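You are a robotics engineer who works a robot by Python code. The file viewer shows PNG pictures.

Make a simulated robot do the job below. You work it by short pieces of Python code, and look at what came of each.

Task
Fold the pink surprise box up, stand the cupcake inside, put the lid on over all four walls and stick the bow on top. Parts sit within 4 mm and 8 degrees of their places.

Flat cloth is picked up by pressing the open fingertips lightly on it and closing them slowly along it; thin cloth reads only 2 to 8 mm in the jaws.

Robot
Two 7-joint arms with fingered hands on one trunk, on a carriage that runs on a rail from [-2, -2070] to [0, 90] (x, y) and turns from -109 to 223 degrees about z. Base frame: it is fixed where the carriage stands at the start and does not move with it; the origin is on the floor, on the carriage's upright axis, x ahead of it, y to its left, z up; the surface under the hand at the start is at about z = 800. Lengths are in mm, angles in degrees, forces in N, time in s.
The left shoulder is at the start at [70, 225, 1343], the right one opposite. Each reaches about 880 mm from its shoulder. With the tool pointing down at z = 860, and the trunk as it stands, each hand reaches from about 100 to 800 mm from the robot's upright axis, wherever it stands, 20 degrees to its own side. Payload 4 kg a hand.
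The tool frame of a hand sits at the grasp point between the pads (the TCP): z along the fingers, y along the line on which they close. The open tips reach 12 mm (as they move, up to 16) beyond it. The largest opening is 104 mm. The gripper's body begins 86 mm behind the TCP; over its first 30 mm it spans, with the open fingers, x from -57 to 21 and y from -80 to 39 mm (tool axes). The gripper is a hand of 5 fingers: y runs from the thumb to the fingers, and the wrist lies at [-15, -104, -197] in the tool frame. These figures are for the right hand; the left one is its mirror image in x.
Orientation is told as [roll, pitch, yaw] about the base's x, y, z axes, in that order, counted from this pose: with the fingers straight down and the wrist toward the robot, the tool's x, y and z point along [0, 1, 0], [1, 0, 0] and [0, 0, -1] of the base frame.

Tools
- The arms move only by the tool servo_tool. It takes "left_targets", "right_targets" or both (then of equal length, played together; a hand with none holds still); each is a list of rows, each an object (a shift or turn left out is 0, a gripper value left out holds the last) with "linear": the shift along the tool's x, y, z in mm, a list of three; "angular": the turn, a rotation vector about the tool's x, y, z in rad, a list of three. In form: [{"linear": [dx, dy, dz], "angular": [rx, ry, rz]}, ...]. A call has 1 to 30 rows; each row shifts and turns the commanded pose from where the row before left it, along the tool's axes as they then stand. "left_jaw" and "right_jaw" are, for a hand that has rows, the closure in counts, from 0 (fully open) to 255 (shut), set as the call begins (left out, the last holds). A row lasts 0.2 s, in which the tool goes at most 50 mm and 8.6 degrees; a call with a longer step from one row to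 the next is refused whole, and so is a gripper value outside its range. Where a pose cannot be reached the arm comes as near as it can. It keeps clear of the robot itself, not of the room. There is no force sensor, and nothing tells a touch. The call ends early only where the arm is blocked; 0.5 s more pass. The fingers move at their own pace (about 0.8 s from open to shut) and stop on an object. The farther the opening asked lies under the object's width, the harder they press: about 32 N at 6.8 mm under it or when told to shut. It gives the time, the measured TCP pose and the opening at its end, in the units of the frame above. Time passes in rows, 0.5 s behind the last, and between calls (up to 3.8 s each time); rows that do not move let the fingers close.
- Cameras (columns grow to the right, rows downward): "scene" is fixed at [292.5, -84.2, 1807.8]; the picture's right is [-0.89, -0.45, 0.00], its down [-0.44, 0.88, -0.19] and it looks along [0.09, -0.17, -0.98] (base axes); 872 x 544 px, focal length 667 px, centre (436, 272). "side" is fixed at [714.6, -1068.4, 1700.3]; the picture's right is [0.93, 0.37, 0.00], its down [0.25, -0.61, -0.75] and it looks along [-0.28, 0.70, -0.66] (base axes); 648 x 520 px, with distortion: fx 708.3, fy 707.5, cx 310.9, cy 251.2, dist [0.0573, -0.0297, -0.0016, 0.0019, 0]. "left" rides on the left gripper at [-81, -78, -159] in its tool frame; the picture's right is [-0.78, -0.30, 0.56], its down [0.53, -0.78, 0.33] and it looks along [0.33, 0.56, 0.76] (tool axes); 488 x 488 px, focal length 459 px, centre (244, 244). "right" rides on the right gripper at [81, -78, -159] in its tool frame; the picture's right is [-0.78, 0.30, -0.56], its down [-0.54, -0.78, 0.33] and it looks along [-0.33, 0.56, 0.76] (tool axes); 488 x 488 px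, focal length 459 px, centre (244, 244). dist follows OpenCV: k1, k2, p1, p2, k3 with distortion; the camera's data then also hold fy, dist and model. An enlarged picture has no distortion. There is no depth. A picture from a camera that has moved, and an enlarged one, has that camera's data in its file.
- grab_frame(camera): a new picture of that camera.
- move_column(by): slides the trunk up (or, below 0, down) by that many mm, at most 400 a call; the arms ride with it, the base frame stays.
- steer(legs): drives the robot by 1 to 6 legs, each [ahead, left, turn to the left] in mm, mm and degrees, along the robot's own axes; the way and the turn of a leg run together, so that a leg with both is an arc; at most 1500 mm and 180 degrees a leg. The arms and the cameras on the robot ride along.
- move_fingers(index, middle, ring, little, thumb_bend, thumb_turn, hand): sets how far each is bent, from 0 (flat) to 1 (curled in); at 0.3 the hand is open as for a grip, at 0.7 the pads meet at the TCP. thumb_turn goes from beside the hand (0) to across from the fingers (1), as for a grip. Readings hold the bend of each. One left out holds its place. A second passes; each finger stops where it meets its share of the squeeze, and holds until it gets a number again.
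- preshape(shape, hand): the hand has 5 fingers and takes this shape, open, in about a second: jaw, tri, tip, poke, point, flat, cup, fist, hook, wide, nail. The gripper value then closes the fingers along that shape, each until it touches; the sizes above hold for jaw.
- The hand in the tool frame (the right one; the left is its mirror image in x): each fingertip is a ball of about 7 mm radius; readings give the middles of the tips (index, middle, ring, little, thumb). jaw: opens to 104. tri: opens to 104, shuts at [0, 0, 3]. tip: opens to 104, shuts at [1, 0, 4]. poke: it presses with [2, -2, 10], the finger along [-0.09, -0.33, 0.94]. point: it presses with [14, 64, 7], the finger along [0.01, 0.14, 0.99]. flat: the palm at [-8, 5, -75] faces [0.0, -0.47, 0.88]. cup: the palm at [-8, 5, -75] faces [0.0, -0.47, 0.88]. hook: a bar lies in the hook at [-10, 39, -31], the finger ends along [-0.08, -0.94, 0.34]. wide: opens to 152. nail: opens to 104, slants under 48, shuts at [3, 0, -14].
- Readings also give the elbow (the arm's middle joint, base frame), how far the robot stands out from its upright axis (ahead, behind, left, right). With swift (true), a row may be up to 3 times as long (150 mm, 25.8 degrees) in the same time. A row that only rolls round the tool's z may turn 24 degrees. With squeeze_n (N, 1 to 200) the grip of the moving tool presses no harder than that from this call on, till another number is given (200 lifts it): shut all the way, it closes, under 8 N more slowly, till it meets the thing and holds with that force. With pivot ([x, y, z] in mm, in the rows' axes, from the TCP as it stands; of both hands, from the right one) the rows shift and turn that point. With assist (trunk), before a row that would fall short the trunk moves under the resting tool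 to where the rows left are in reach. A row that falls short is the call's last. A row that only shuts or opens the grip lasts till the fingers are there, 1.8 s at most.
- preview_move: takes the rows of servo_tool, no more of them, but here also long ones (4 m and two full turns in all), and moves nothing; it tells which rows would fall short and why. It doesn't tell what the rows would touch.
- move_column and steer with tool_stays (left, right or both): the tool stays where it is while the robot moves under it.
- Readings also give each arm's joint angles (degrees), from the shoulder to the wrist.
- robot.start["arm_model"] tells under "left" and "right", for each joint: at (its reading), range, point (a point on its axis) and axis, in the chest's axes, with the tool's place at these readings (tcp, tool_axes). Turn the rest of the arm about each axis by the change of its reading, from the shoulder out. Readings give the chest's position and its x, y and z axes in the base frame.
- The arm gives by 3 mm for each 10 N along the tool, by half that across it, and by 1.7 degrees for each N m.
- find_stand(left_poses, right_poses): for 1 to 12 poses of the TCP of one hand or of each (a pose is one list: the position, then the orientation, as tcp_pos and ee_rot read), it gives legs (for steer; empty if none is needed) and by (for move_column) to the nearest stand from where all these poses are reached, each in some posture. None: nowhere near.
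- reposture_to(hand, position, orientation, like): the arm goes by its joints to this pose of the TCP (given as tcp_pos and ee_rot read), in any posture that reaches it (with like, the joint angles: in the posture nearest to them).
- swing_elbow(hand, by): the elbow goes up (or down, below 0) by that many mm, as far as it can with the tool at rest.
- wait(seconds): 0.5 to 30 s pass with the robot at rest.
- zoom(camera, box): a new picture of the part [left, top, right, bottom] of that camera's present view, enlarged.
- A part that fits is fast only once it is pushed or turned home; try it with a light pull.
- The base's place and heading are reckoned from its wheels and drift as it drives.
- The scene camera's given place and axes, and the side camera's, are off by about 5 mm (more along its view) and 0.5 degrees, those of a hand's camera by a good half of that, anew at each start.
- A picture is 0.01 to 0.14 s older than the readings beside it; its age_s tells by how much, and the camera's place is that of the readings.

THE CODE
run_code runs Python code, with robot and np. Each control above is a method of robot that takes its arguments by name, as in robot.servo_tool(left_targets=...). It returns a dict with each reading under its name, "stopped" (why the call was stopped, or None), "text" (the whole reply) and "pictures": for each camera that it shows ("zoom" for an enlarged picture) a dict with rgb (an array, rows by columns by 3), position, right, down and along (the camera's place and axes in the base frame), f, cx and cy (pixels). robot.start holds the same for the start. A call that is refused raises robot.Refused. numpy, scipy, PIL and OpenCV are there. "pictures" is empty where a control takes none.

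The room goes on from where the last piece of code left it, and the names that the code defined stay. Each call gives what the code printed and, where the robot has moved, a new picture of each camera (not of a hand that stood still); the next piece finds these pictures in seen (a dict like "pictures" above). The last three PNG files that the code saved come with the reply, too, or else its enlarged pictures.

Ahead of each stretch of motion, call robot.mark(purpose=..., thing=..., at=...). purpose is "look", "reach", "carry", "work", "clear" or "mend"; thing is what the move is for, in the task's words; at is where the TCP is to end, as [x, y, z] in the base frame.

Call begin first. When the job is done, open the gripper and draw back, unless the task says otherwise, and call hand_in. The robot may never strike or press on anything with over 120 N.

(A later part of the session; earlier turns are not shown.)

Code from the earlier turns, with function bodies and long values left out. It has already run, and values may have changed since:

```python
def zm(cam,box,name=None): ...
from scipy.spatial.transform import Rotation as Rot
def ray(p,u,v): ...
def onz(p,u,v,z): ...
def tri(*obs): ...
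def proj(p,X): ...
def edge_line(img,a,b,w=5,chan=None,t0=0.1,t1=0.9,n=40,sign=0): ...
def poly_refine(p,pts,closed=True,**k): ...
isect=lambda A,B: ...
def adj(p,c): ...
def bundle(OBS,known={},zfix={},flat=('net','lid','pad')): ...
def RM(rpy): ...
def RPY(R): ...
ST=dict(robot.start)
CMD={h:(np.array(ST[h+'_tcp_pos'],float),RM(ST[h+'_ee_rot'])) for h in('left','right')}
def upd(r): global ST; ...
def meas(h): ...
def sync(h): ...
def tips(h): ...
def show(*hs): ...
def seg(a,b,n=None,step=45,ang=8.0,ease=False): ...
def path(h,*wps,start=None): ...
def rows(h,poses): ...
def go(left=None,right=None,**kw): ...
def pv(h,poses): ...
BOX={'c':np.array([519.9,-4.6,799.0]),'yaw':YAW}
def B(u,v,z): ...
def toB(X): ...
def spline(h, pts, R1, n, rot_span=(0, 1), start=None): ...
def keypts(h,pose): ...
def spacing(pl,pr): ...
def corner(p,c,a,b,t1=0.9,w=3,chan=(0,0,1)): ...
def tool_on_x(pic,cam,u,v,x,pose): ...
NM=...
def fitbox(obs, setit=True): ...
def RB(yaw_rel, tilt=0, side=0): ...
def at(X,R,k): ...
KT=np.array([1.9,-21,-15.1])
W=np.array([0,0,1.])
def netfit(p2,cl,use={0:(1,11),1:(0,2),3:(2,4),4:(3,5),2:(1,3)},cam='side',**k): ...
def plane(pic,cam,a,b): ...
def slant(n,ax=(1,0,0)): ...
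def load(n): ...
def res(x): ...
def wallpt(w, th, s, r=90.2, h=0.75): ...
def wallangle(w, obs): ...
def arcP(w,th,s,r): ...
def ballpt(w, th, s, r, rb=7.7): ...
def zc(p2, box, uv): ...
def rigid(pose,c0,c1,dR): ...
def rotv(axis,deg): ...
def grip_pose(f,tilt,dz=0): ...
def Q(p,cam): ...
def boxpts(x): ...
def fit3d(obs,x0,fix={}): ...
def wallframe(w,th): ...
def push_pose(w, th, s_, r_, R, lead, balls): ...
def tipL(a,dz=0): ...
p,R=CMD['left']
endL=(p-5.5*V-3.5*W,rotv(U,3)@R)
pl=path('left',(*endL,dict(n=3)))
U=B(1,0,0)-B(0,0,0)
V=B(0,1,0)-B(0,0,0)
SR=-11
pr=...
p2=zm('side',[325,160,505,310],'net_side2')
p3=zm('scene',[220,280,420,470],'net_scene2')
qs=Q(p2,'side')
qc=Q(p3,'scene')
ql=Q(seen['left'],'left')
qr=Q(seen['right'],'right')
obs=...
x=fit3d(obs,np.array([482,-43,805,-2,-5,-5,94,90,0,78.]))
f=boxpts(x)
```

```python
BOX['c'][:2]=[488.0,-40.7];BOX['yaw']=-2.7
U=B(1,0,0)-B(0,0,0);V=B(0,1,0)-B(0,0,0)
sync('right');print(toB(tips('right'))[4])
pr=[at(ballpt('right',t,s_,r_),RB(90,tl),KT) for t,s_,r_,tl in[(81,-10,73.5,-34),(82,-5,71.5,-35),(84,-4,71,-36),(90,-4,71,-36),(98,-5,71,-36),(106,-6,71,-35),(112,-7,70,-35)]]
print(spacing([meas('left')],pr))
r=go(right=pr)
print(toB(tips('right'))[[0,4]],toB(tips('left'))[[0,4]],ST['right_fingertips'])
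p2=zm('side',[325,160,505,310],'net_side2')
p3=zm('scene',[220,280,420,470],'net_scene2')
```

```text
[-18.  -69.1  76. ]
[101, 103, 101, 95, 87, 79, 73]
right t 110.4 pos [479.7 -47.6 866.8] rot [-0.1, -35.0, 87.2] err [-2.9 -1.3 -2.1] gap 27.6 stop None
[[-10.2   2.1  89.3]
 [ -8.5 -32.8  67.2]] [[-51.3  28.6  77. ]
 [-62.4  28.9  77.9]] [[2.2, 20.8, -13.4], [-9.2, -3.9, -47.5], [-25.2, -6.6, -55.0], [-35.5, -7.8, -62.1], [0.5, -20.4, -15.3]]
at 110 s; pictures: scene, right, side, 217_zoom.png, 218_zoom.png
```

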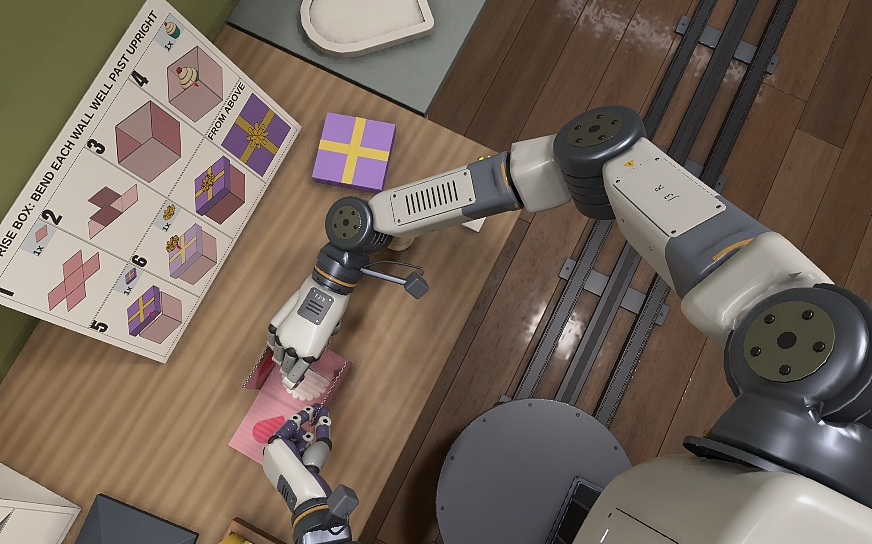

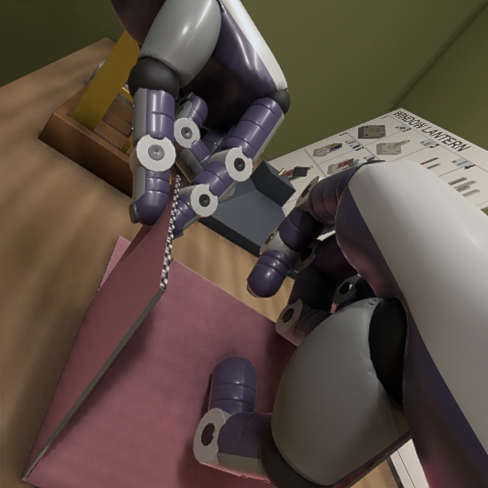

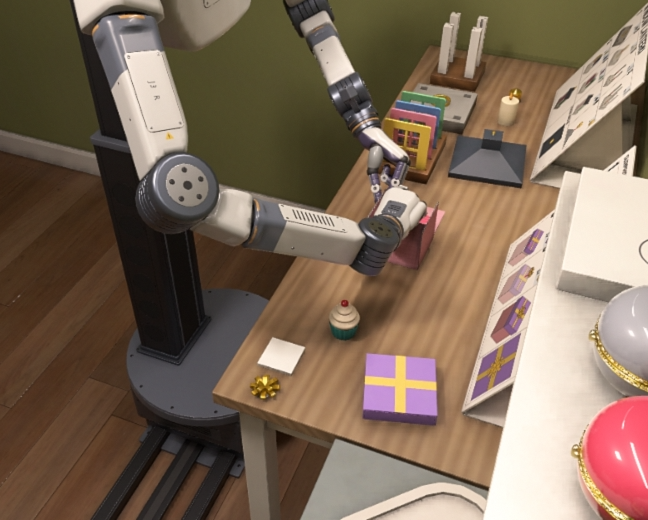

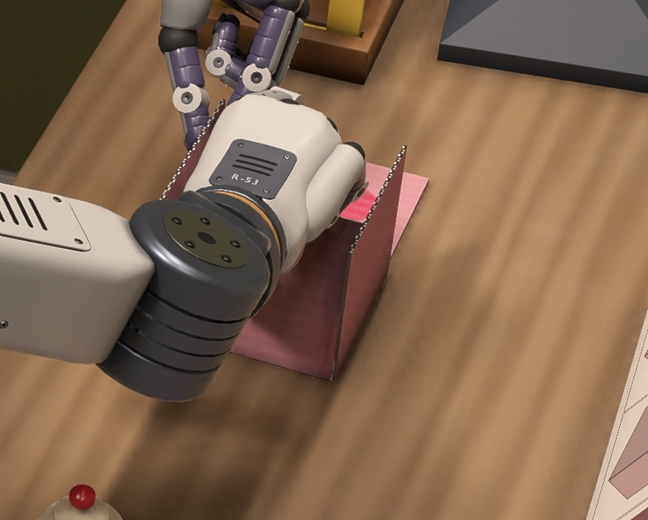

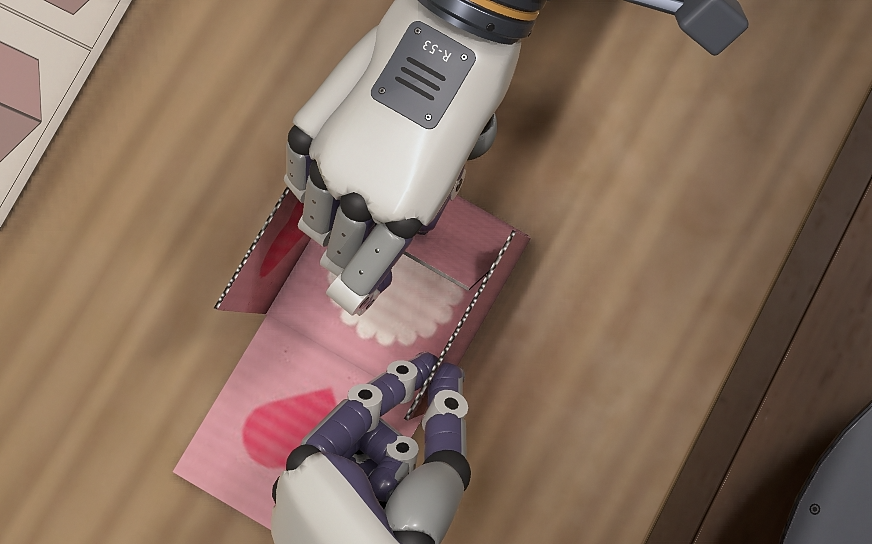

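```python
fitbox([('side',p2,(50.1,-50.1,0.7),(333,379)),('side',p2,(*NM[7],1.5),(429,178)),('scene',p3,(*NM[7],1.5),(173,472)),('scene',p3,(*NM[8],1.5),(266,314)),('scene',p3,(-50.1,-50.1,0.7),(531,236))])
wallangle('far',[('side',p2,-50.1,(351,251)),('side',p2,50.1,(404,147)),('scene',p3,50.1,(216,307))])
wallangle('near',[('scene',p3,-50.1,(514,231)),('scene',p3,50.1,(408,417))])
sync('right')
pr=[at(ballpt('right',t,s_,r_),RB(90,tl),KT) for t,s_,r_,tl in[(121,-9,68,-34),(132,-10,64,-33),(142,-11,60,-32),(150,-11,57,-31),(154.5,-11,55,-30),(156,-11,55,-30)]]
r=go(right=pr)
print(toB(tips('right'))[[0,4]],toB(ballpt('right',156,-11,55)),ST['right_fingertips'])
p2=zm('side',[325,160,505,310],'net_side2')
p3=zm('scene',[220,280,420,470],'net_scene2')
```

```text
box [485.84, -38.54, -2.37] res [0.1, 0.7, -0.3, 1.3, 0.3, 0.0, 0.5, 0.5, -1.0, 0.7]
far angle 90.0 res [-0.4, 0.1, 0.8, -1.7, -0.5, 0.9]
near angle 86.7 res [0.4, -0.3, -0.9, 1.2]
right t 112.3 pos [477.6 -14.3 830.8] rot [-0.3, -29.9, 87.7] err [-0.1  1.4  2.1] gap 28.0 stop None
[[-11.5  35.2  52.4]
 [-11.6  -2.9  31.7]] [-11.   -3.3  30.8] [[2.2, 20.8, -13.4], [-8.4, -2.9, -46.8], [-25.2, -6.6, -55.0], [-35.5, -7.8, -62.1], [2.3, -22.6, -14.5]]
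at 112 s; pictures: scene, right, side, 221_zoom.png, 222_zoom.png
```

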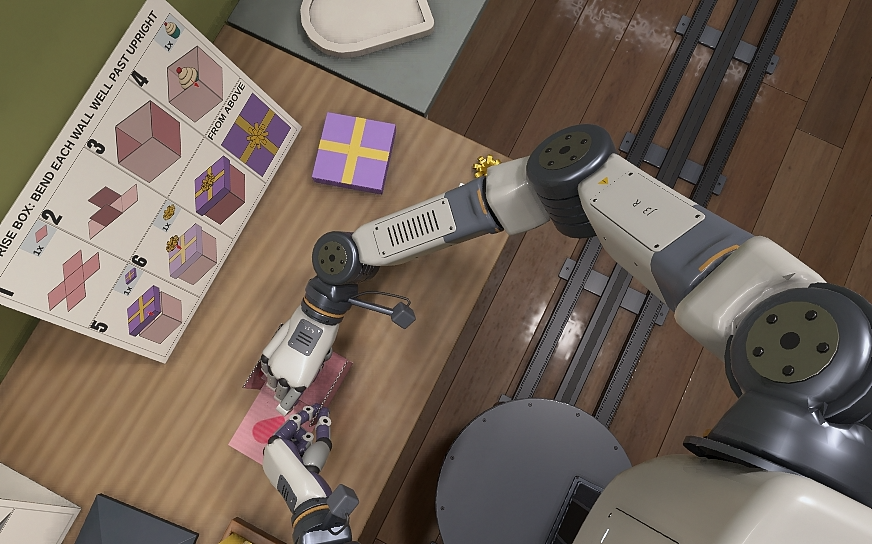

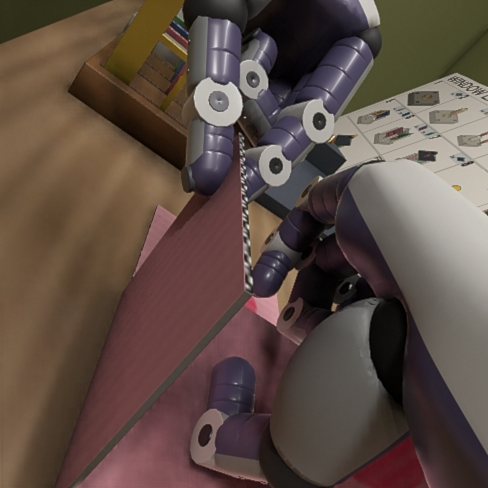

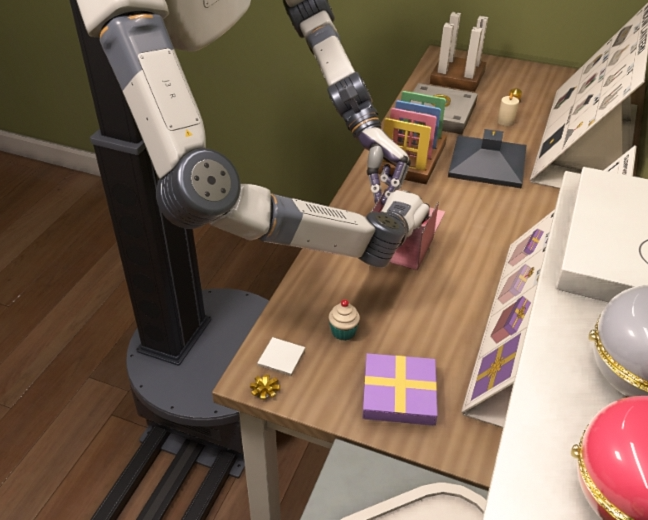

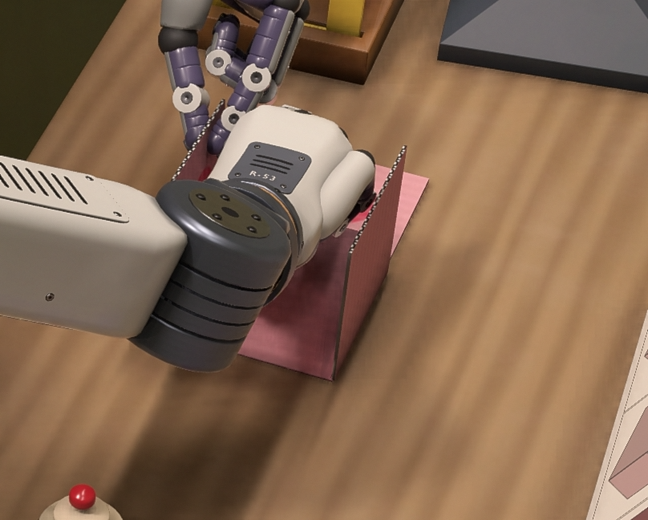

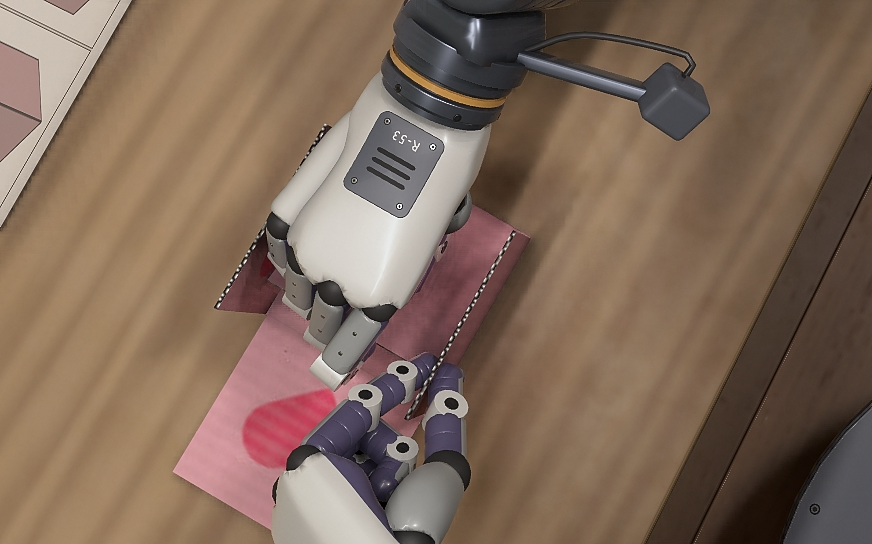

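```python
qr=Q(seen['right'],'right')
for t in(150,153,156,159):print(t,proj(qr,[B(*wallpt('right',t,s_)) for s_ in(-25,-10)]).ravel())
r=upd(robot.wait(seconds=5))
pr=[at(ballpt('right',t,s_,r_),RB(90,tl),KT) for t,s_,r_,tl in[(149,-11,58,-30),(137,-11,63,-31),(123,-11,70,-31),(109,-11,78,-30),(97,-11,85,-27),(88,-13,94,-22),(82,-16,108,-16),(80,-20,122,-10)]]
print(spacing([meas('left')],pr))
robot.mark(purpose='clear',thing='right wall of the pink surprise box',at=pr[-1][0].tolist())
r=go(right=pr)
p2=zm('side',[325,160,505,310],'net_side2')
p3=zm('scene',[220,280,420,470],'net_scene2')
```

```text
150 [223.8 276.7 253.  295.8]
153 [217.5 280.3 246.3 298.9]
156 [211.2 284.1 239.7 302.4]
159 [205.  288.4 233.2 306.2]
[65, 61, 60, 67, 79, 90, 100, 107]
right t 119.4 pos [468.5 -93.8 909.5] rot [0.1, -10.1, 87.4] err [3.1 0.3 0.9] gap 27.7 stop None
at 119 s; pictures: scene, right, side, 226_zoom.png, 227_zoom.png
```

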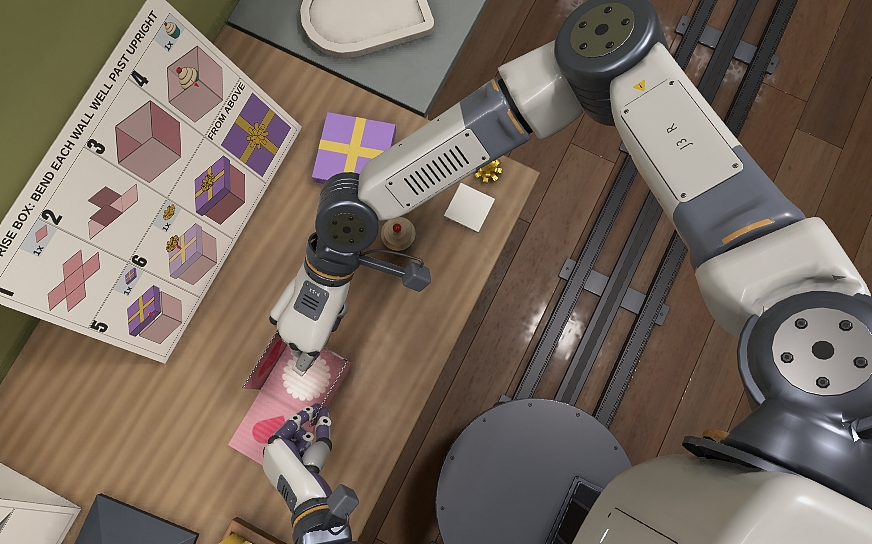

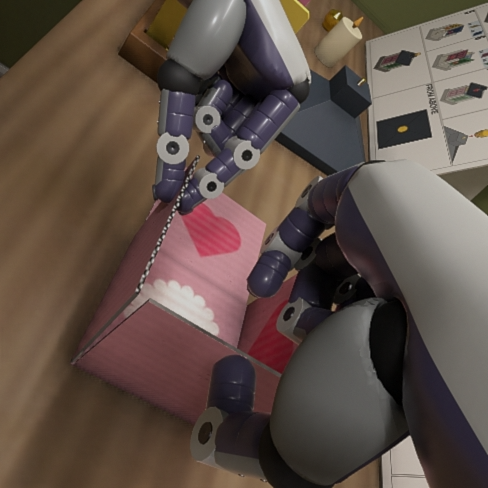

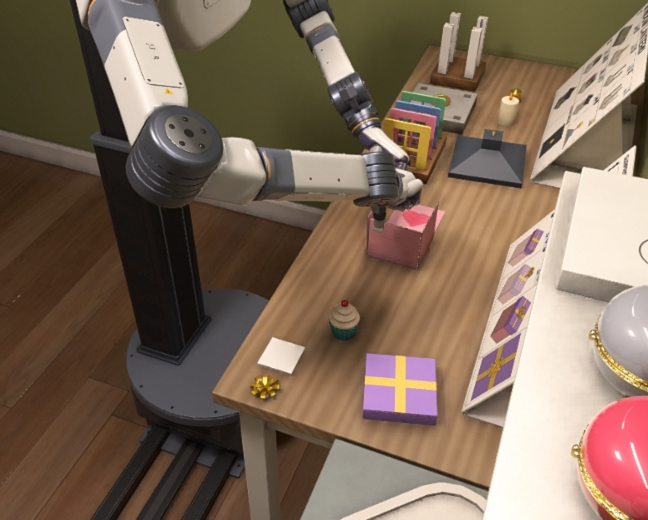

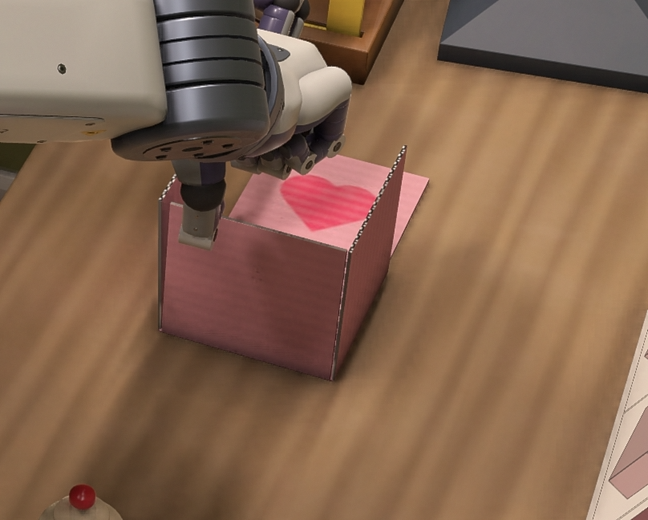

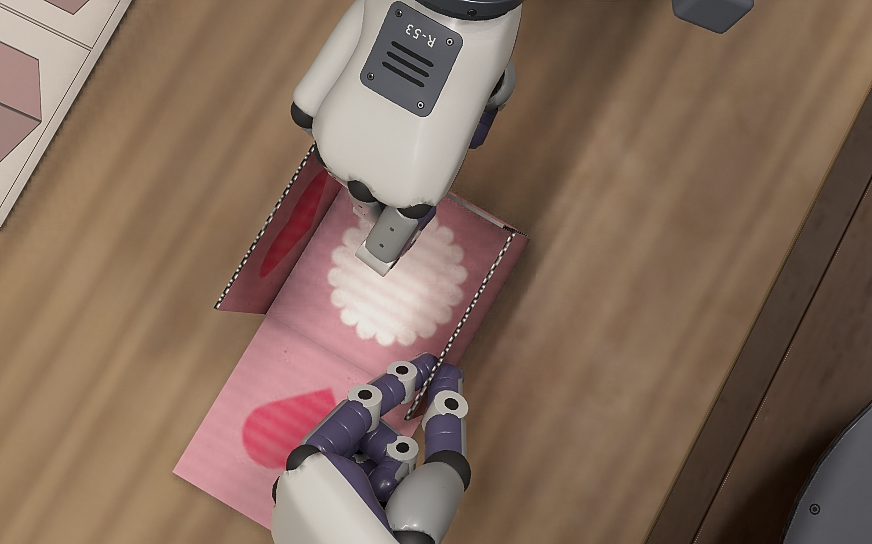

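```python
wallangle('right',[('side',p2,48.6,(345,248)),('side',p2,-48.6,(171,203)),('scene',p3,-48.6,(505,229))])
KPR=np.array([1,0,4.])
RHR=RB(-6,0,43)
g=at(B(-54,-25,78),RHR,KPR)
robot.mark(purpose='reach',thing='near wall of the pink surprise box, to hold the box',at=g[0].tolist())
r=upd(robot.preshape(shape='tip',hand='right'));print(ST['right_fingertips'])
sync('right');zt=RHR[:,2]
pr=spline('right',[(455,-110,935),g[0]-zt*60,g[0]],RHR,15,rot_span=(0,0.72))
print(len(pr),spacing([meas('left')],pr));pv('right',pr)
for k in([0,19,3],[0,-19,3],[-9,0,-33],[-26,5,-38]):print([toB(q+Q_@np.array(k)).round().astype(int).tolist() for q,Q_ in pr[-7:]])
```

```text
right angle 90.7 res [1.7, 0.7, 0.6, -0.7, -1.7, -1.7]
[[0.3, 56.2, 3.0], [-8.4, -2.9, -46.8], [-25.2, -6.6, -55.0], [-35.5, -7.8, -62.1], [0.9, -58.4, 1.7]]
19 [109, 112, 115, 117, 118, 118, 116, 112, 109, 105, 101, 96, 92, 88, 84, 80, 76, 73, 72]
every row is in reach
right fingertips at the last pose, as now bent (base frame): [[487.0, -72.0, 878.0], [421.0, -103.0, 907.0], [415.0, -119.0, 902.0], [412.0, -132.0, 900.0], [371.0, -55.0, 878.0]]
[[-35, -46, 98], [-35, -43, 94], [-36, -39, 90], [-36, -36, 86], [-36, -32, 82], [-35, -30, 79], [-35, -28, 78]]
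[[-72, -43, 97], [-73, -39, 94], [-73, -35, 90], [-73, -32, 86], [-73, -28, 82], [-73, -26, 79], [-73, -24, 78]]
[[-56, -75, 118], [-57, -72, 114], [-58, -68, 110], [-58, -65, 106], [-58, -61, 102], [-58, -59, 100], [-57, -57, 98]]
[[-53, -91, 110], [-54, -88, 106], [-54, -84, 102], [-54, -81, 98], [-54, -77, 94], [-54, -75, 92], [-54, -74, 90]]
at 121 s; pictures: scene, right, side
```

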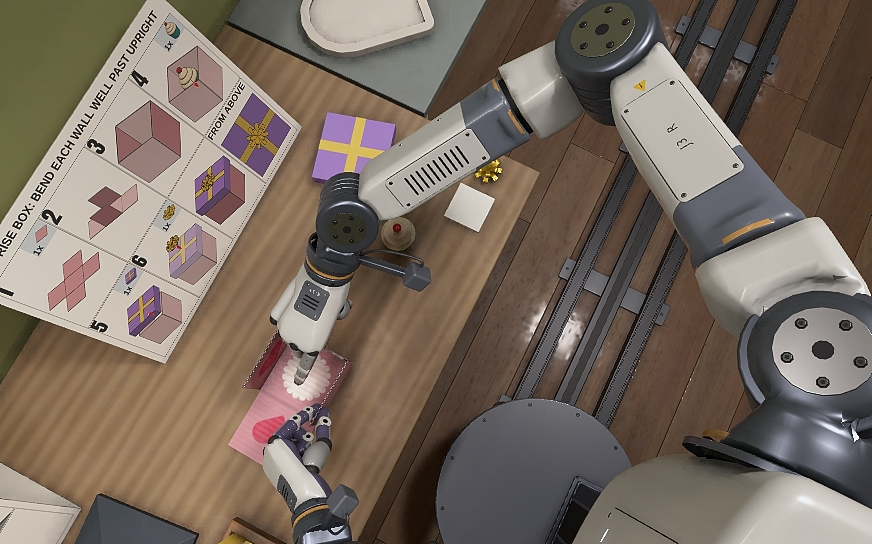

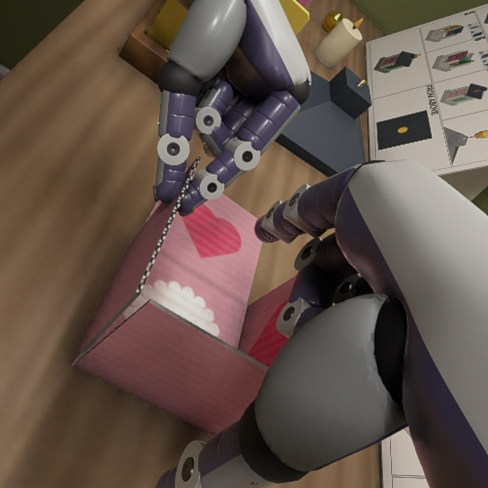

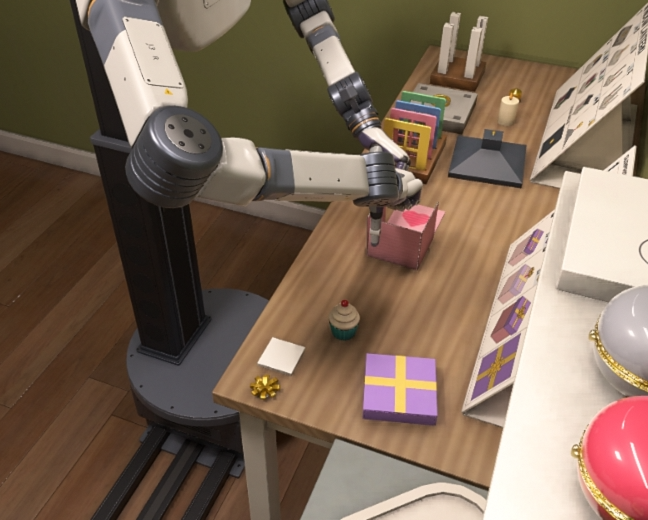

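```python
RHR=RB(-6,0,41)
g=at(B(-54.5,-22,79),RHR,KPR);zt=RHR[:,2]
pr=spline('right',[(455,-105,935),g[0]+[0,-15,62],g[0]],RHR,15,rot_span=(0,0.8))
print(len(pr),spacing([meas('left')],pr))
for k in([0,19,3],[0,-19,3]):print([toB(q+Q_@np.array(k)).round().astype(int).tolist() for q,Q_ in pr[::2]])
r=go(right=pr,right_jaw=200)
print(toB(tips('right'))[[0,4]],ST['right_fingertips'])
p3=zm('scene',[220,280,420,470],'net_scene2')
```

```text
17 [109, 111, 113, 113, 112, 109, 104, 99, 94, 89, 85, 80, 77, 73, 71, 69, 69]
[[-16, -38, 112], [-17, -40, 122], [-22, -40, 130], [-28, -36, 129], [-31, -32, 121], [-33, -31, 110], [-35, -31, 97], [-36, -27, 85], [-36, -25, 79]]
[[-18, -75, 105], [-29, -76, 113], [-43, -70, 120], [-56, -59, 120], [-65, -47, 114], [-71, -36, 106], [-73, -27, 97], [-73, -23, 85], [-74, -21, 79]]
right t 126.5 pos [428.6 -62.7 880.5] rot [41.0, -0.4, -8.0] err [-1.4 -1.1 -1.3] gap 20.4 stop None
[[-38.5 -26.1  77.7]
 [-74.9 -22.7  78.1]] [[0.0, 17.6, 3.3], [-8.6, -4.8, -47.4], [-25.2, -6.6, -55.0], [-36.9, -7.3, -61.8], [0.2, -19.0, 2.7]]
at 127 s; pictures: scene, right, side, 233_zoom.png
```

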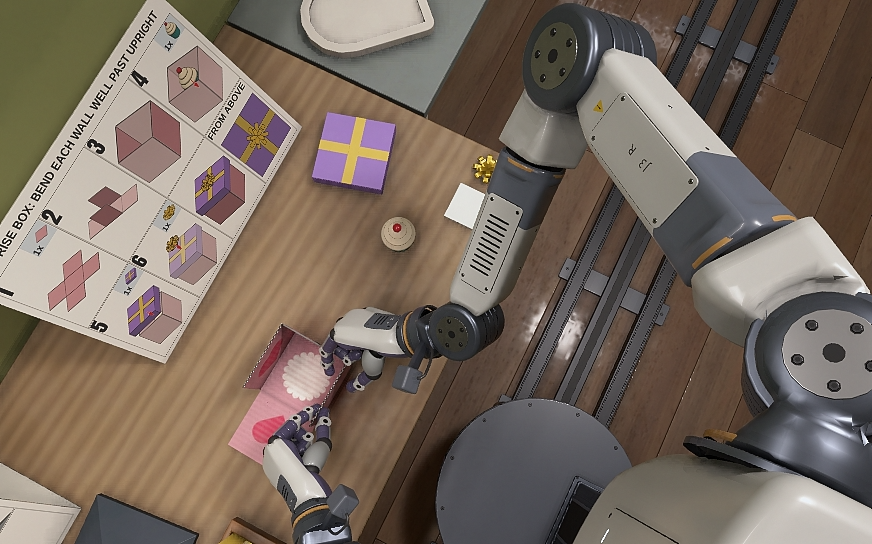

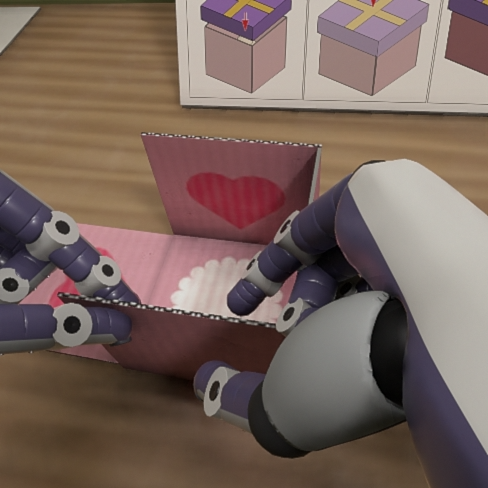

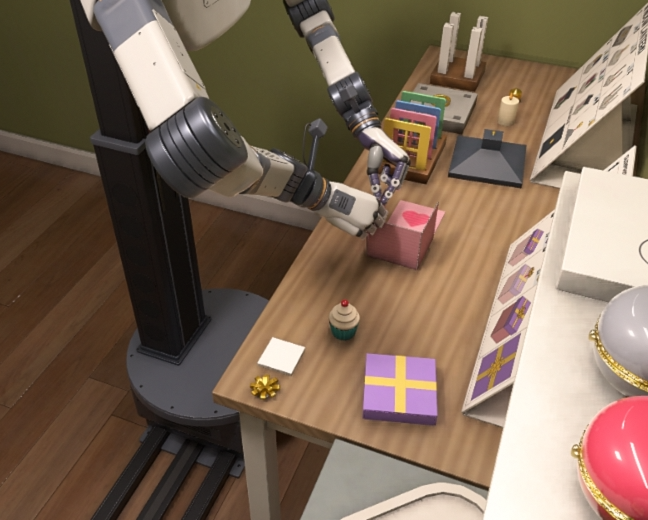

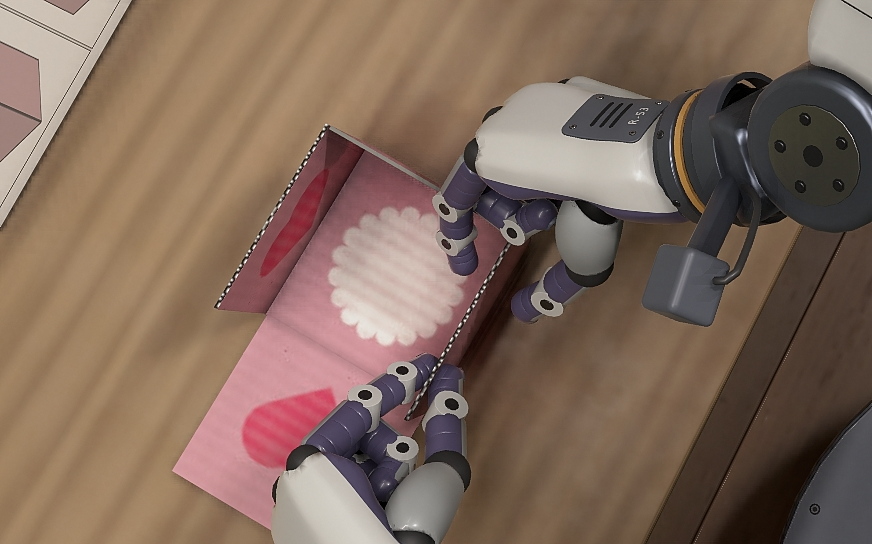

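```python
p,R=CMD['right']
r=go(right=[(p+[1.5,0,0],R)]*2,right_jaw=255,squeeze_n=20)
print(toB(tips('right'))[[0,4]],ST['right_fingertips'])
p,R=CMD['left']
robot.mark(purpose='reach',thing='left wall of the pink surprise box',at=[510,40,912])
pl=[(p,R)]+spline('left',[p-R[:,2]*70,(470,60,940),(510,40,912)],RB(-90,-18),16,rot_span=(0.12,1))
print(len(pl),spacing(pl,[meas('right')]));pv('left',pl)
for k in([0,25,3],[0,-25,3]):print([toB(q+Q_@np.array(k)).round().astype(int).tolist() for q,Q_ in pl[::2]])
```

```text
right t 127.4 pos [429.4 -61.9 882.1] rot [40.9, -0.3, -8.2] err [-2.1 -0.3  0.3] gap 0.1 stop None
[[-47.5 -22.1  78.5]
 [-62.  -22.3  78.9]] [[1.2, 7.5, 5.3], [-8.6, -4.8, -47.4], [-25.2, -6.6, -55.0], [-36.9, -7.3, -61.8], [0.2, -6.9, 3.8]]
17 [68, 70, 76, 83, 90, 98, 106, 114, 122, 128, 133, 137, 140, 141, 141, 141, 141]
every row is in reach
left fingertips at the last pose, as now bent (base frame): [[507.0, 36.0, 909.0], [518.0, 62.0, 967.0], [535.0, 66.0, 972.0], [547.0, 68.0, 976.0], [508.0, 46.0, 908.0]]
[[-29, 30, 74], [-30, 38, 82], [-29, 47, 98], [-26, 55, 113], [-19, 62, 126], [-8, 65, 132], [5, 64, 130], [16, 58, 122], [21, 55, 116]]
[[-78, 23, 74], [-79, 32, 82], [-78, 50, 92], [-72, 69, 102], [-59, 87, 110], [-38, 100, 114], [-14, 106, 112], [10, 105, 105], [21, 102, 101]]
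at 127 s; pictures: scene, right, side
```

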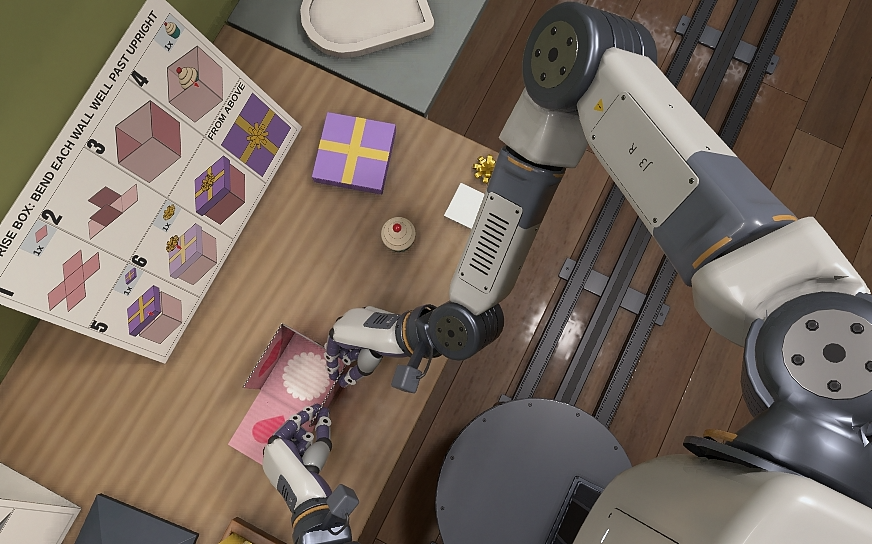

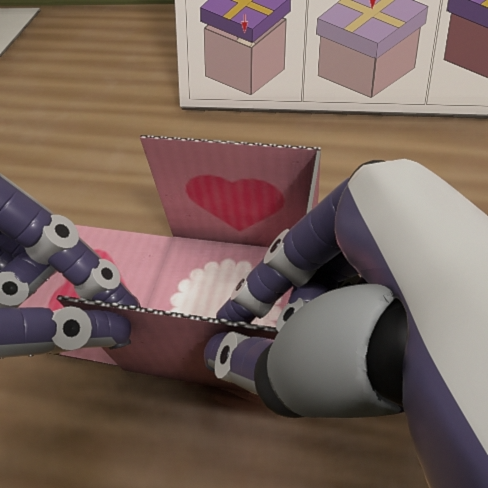

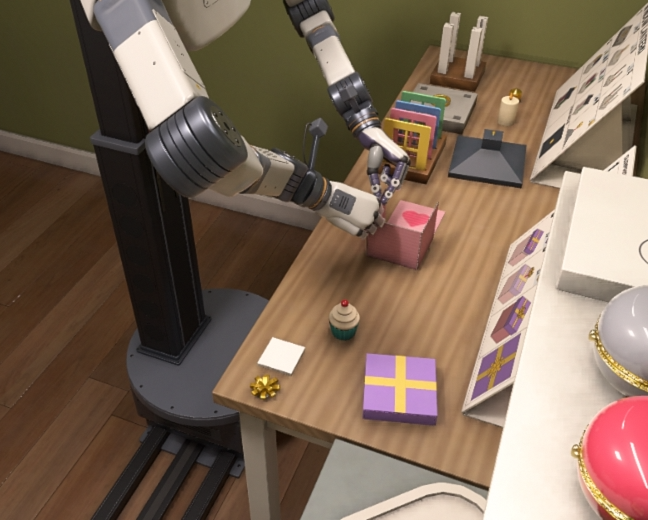

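```python
def rackgap(h,poses):
    lo,hi=np.array([359,195,800]),np.array([481,330,927]);out=[]
    for ps_ in poses:
        K=keypts(h,ps_);d=np.linalg.norm(np.maximum(0,np.maximum(lo-K,K-hi)),axis=1)-np.array([18,10,45,42,40,35,10]);out.append(int(d.min()))
    return out
rg=rackgap('left',pl);print(rg);assert min(rg)>15
r=go(left=pl,left_jaw=170)
r=upd(robot.preshape(shape='nail',hand='left'));show('left','right')
p2=zm('side',[325,160,505,310],'net_side2')
p3=zm('scene',[220,280,420,470],'net_scene2')
```

```text
[62, 63, 61, 55, 50, 46, 45, 46, 48, 52, 55, 59, 62, 68, 74, 80, 82]
left t 132.1 pos [508.1  42.2 910.7] rot [0.3, -18.2, -92.6] err [-1.9  2.2 -1.3] gap 37.0 stop None
left t 133.0 pos [507.9  42.3 910.9] rot [0.3, -18.2, -92.5] err [-2.1  2.3 -1.1] gap 97.1 stop None
right t 133.0 pos [431.3 -62.7 880.6] rot [40.9, -0.3, -8.1] err [-0.2 -1.1 -1.2] gap 0.1 stop None
at 133 s; pictures: scene, left, side, 240_zoom.png, 241_zoom.png
```

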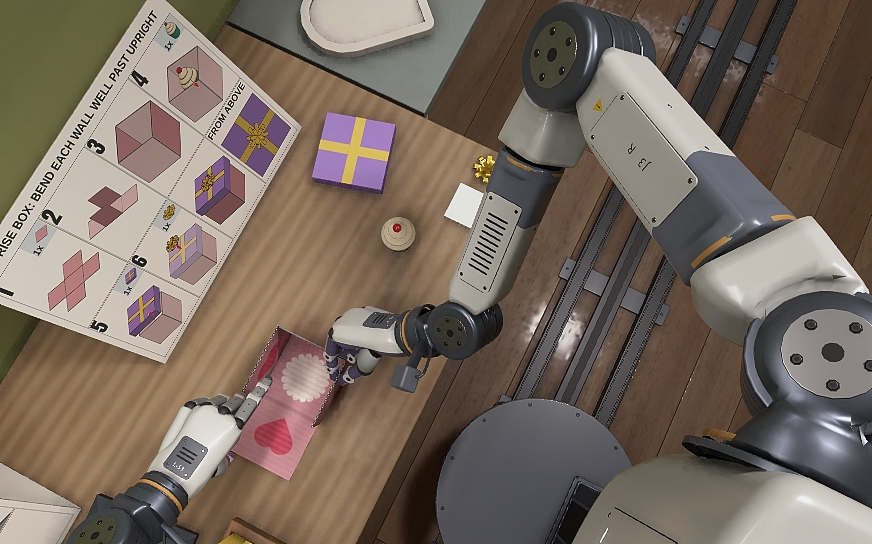

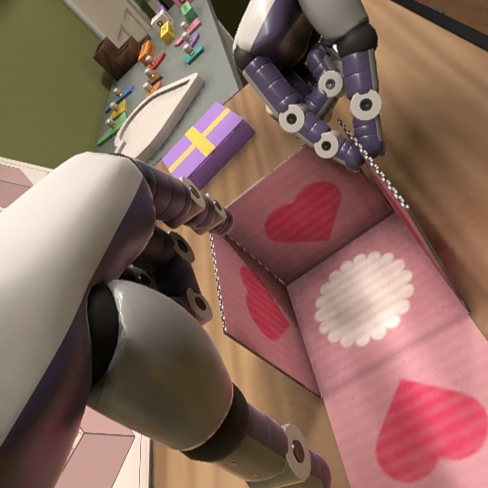

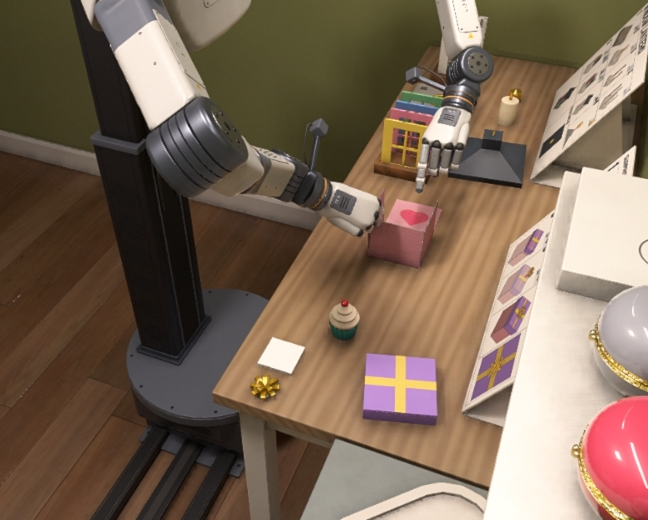

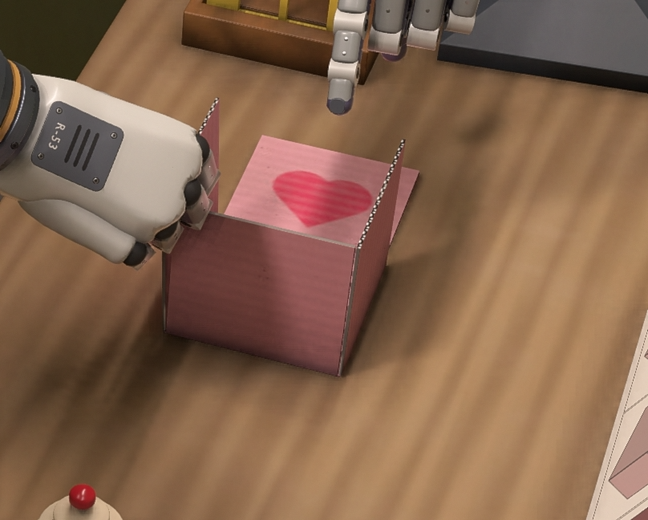

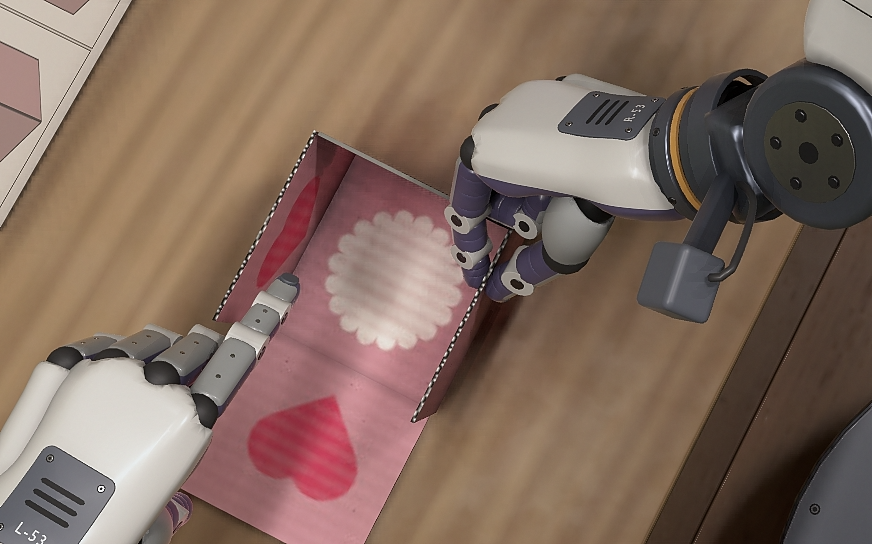

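```python
qs=Q(p2,'side');qc=Q(p3,'scene')
obs=[(qs,('left',48.6),(420,171)),(qs,('left',-48.6),(262,136)),(qs,('far',-50.1,0),(342,376)),(qs,('far',-50.1),(358,248)),(qs,('far',50.1),(403,141)),(qs,('near',50.1),(217,99)),(qs,('near',-50.1,0),(165,334)),
(qc,('far',50.1),(215,319)),(qc,('far',-50.1),(315,133)),(qc,('near',50.1),(414,420)),(qc,('near',-50.1),(511,230)),(qc,('near',50.1,0),(436,413))]
x=fit3d(obs,np.array([487,-35,801,0,0,1,88,90,0,90.]))
BOX['c'][:2]=x[:2];BOX['yaw']=x[5]
U=B(1,0,0)-B(0,0,0);V=B(0,1,0)-B(0,0,0)
cp=tips('right')[[0,4]].mean(0);PINCH=toB(cp);print('pinch',PINCH)
GR=CMD['right'];c0=B(0,0,0);U0=U.copy();V0=V.copy()
BOX['c'][:2]=[520,-112]
def holdR(f,roll,lift,pitch=0):
    shift=(B(0,0,0)-c0)*f;piv=c0-50*V0+shift
    q=(GR[0]+shift,GR[1]);q=rigid(q,piv,piv+lift*W,rotv(U0,roll))
    pn=q[0];return rigid(q,pn,pn,rotv(V0,-pitch))
pr=[holdR(*a) for a in[(.05,0,4,1),(.2,1,7,3),(.45,2,9,5),(.7,4,11,6),(.9,7,13,6),(1,9,15,6),(1,10,16,6)]]
KTL=np.array([-1.5,-21,-15.]);KIL=np.array([-1.5,20.7,-14.])
sync('left')
a=at(B(-13,156,52),RB(-90,-26),KTL)
pl=[CMD['left']]*3+path('left',(*a,dict(n=5,ease=True)))
print(spacing(pl,pr),rackgap('left',pl),a[0])
robot.mark(purpose='work',thing='tip the pink surprise box to free its left wall',at=pr[-1][0].tolist())
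r=go(left=pl,right=pr,left_jaw=190)
print(ST['left_fingertips'],ST['right_fingertips'])
p2=zm('side',[335,170,515,320],'net_side2')
p3=zm('scene',[200,230,400,440],'net_scene2')
```

```text
fit [486.1, -35.7, 798.8, 0.1, -0.3, 0.6, 86.5, 89.7, 1.7, 90.0] max res 1.2
pinch [-53.7 -23.7  78.2]
[142, 150, 164, 179, 191, 196, 193, 191] [79, 79, 79, 73, 62, 48, 28, 20] [507.1  18.4 848.1]
left t 135.6 pos [506.1  19.2 847.8] rot [-0.1, -26.1, -89.2] err [-1.   0.8 -0.3] gap 26.3 stop None
right t 135.6 pos [ 464.9 -151.6  898.7] rot [51.7, -4.4, -8.2] err [-0.6  0.8 -2.1] gap 0.1 stop None
[[-2.0, 19.0, -13.9], [8.4, -3.2, -47.1], [24.2, -7.2, -55.4], [37.0, -8.1, -62.1], [-2.0, -20.7, -14.8]] [[2.0, 5.7, 3.6], [-9.0, -2.1, -58.7], [-25.7, -4.0, -66.3], [-36.8, -4.4, -70.8], [0.0, -4.6, 1.7]]
at 136 s; pictures: scene, right, left, side, 244_zoom.png, 245_zoom.png
```

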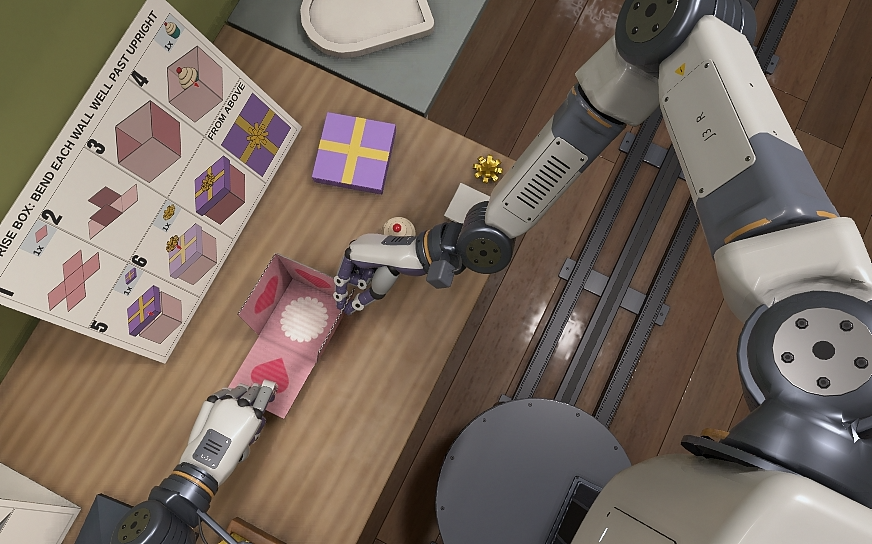

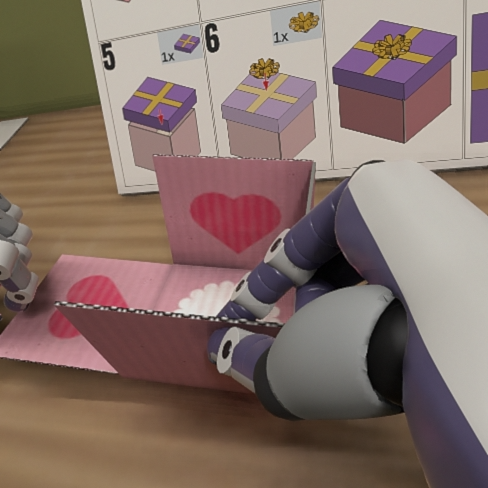

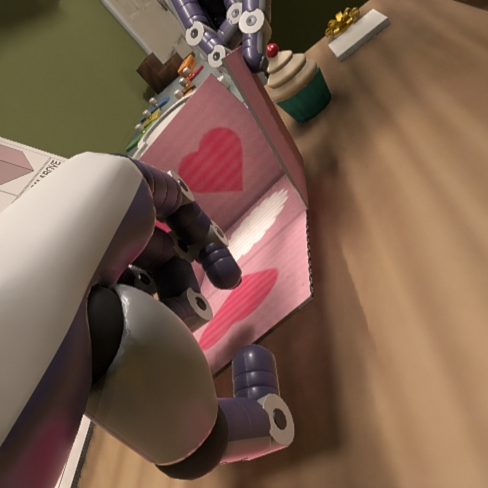

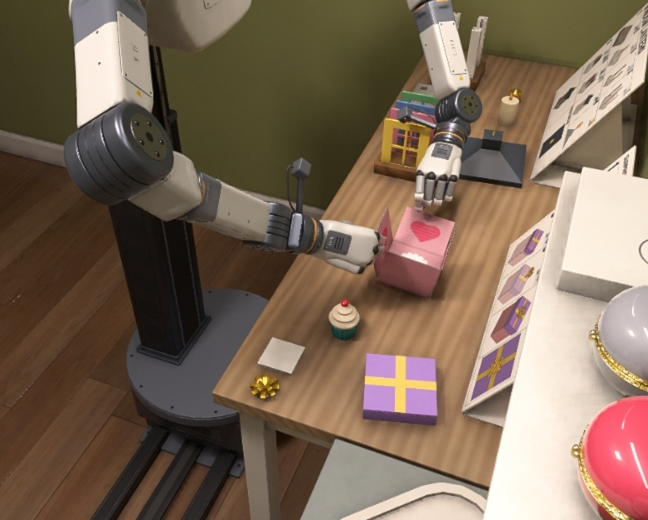

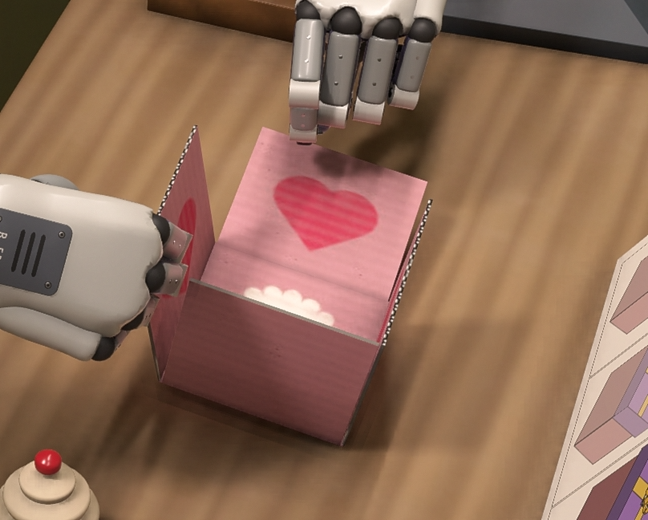

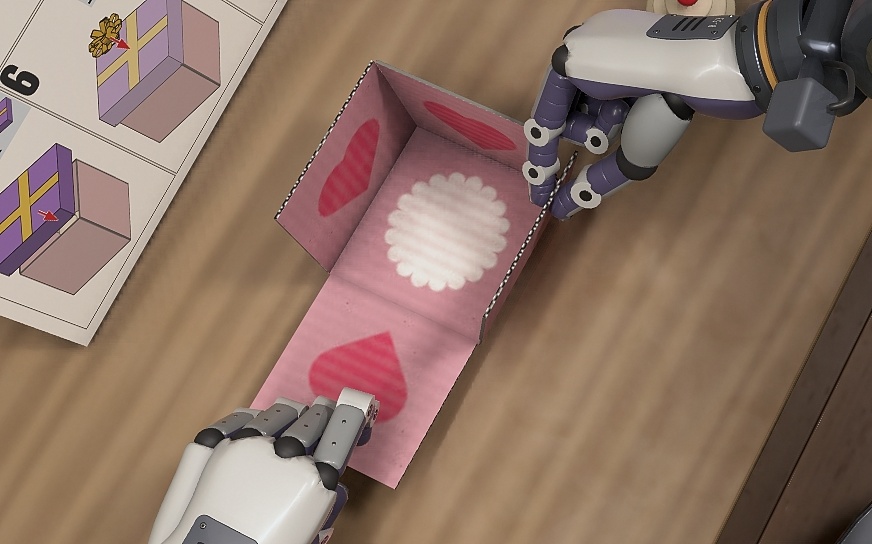

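```python
qs=Q(p2,'side');qc=Q(p3,'scene');ql=Q(seen['left'],'left');qr=Q(seen['right'],'right')
obs=[(qs,('left',48.6),(427,182)),(qs,('left',-48.6),(263,127)),(qs,('far',-50.1,0),(345,444)),(qs,('far',-50.1),(384,345)),(qs,('far',50.1),(430,200)),(qs,('near',50.1),(195,126)),(qs,('near',-50.1,0),(162,381)),(qs,('right',-48.6),(190,279)),
(qc,('far',50.1),(276,217)),(qc,('far',-50.1),(373,61)),(qc,('near',50.1),(483,317)),(qc,('near',-50.1),(577,152)),(qc,('left',-48.6),(395,489)),(qc,('left',48.6,0),(331,274)),(ql,('left',-48.6),(313,295)),(qr,('left',48.6),(61,256)),(qr,('near',50.1),(56,303))]
x=fit3d(obs,np.array([520,-112,820,8,8,1,78,90,0,90.]))
f=boxpts(x)
for s_ in(-48.6,-30,-12,48.6):print(s_,toB(f('left',s_)),toB(f('left',s_,77)),toB(f('left',s_,0)))
print(toB(tips('left'))[[0,4]],toB(tips('right'))[[0,4]])
Rb=Rot.from_euler('xyz',x[3:6],degrees=True).as_matrix();print('pinch in box',Rb.T@(tips('right')[[0,4]].mean(0)-x[:3]))
```

```text
fit [525.6, -110.7, 818.0, 9.8, 8.4, 2.3, 73.2, 89.9, 0.4, 90.1] max res 1.7
-48.6 [-42.6 137.8  50.2] [-42.6 124.8  47.9] [-42.4  49.   34.3]
-30 [-24.2 138.3  47.5] [-24.2 125.3  45.1] [-24.   49.5  31.6]
-12 [ -6.4 138.8  44.8] [ -6.4 125.8  42.5] [-6.2 50.  29. ]
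48.6 [ 53.5 140.5  36. ] [ 53.6 127.5  33.7] [53.7 51.7 20.1]
[[-14.4 120.4  68.2]
 [-14.5 156.4  51.6]] [[-49.2 -35.9  98.1]
 [-59.8 -37.   96.9]]
pinch in box [-72.2 -23.4  75.2]
at 136 s; pictures: none, as the robot has not moved
```

```python
sync('left');sync('right')
Rl=RB(-88.5,-27)
pl=[at(B(-17,153,43),Rl,KTL),at(B(-21,147,37),Rl,KTL),at(B(-24,137,35.5),Rl,KTL),at(B(-25,126,34.5),Rl,KTL)]
U0=U.copy();V0=V.copy()
BOX['c'][:2]=[523.0,-111.0];BOX['yaw']=2.3
U=B(1,0,0)-B(0,0,0);V=B(0,1,0)-B(0,0,0)
cp=tips('right')[[0,4]].mean(0);cp1=B(-56,-23.4,75.5)
endR=rigid(CMD['right'],cp,cp1,rotv(U0,-10)@rotv(V0,6))
pr=[CMD['right']]*4+path('right',(*endR,dict(n=5,ease=True)))
pl+=path('left',(*at(ballpt('left',29,-26,76),RB(-90,-29),KTL),dict(n=5)),start=pl[-1])
print(toB(pl[3][0]+pl[3][1]@KTL),toB(ballpt('left',29,-26,76)),spacing(pl,pr),rackgap('left',pl))
robot.mark(purpose='work',thing='fold up the left wall of the pink surprise box',at=pl[-1][0].tolist())
r=go(left=pl,right=pr)
p2=zm('side',[335,170,515,320],'net_side2')
p3=zm('scene',[200,230,400,440],'net_scene2')
```

```text
[-24.4 125.8  34.5] [-26.  120.7  30.2] [188, 182, 172, 161, 159, 154, 149, 144, 142] [6, 0, -1, 1, 0, -1, -2, -3, -5]
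left t 137.8 pos [496.7 -17.7 828.6] rot [0.0, -28.6, -87.6] err [ 2.  -0.7  0.9] gap 26.7 stop None
right t 137.8 pos [ 468.2 -139.1  882.1] rot [40.8, -0.3, -7.9] err [ 1.1 -0.1  4.9] gap 0.1 stop None
at 138 s; pictures: scene, right, left, side, 248_zoom.png, 249_zoom.png
```

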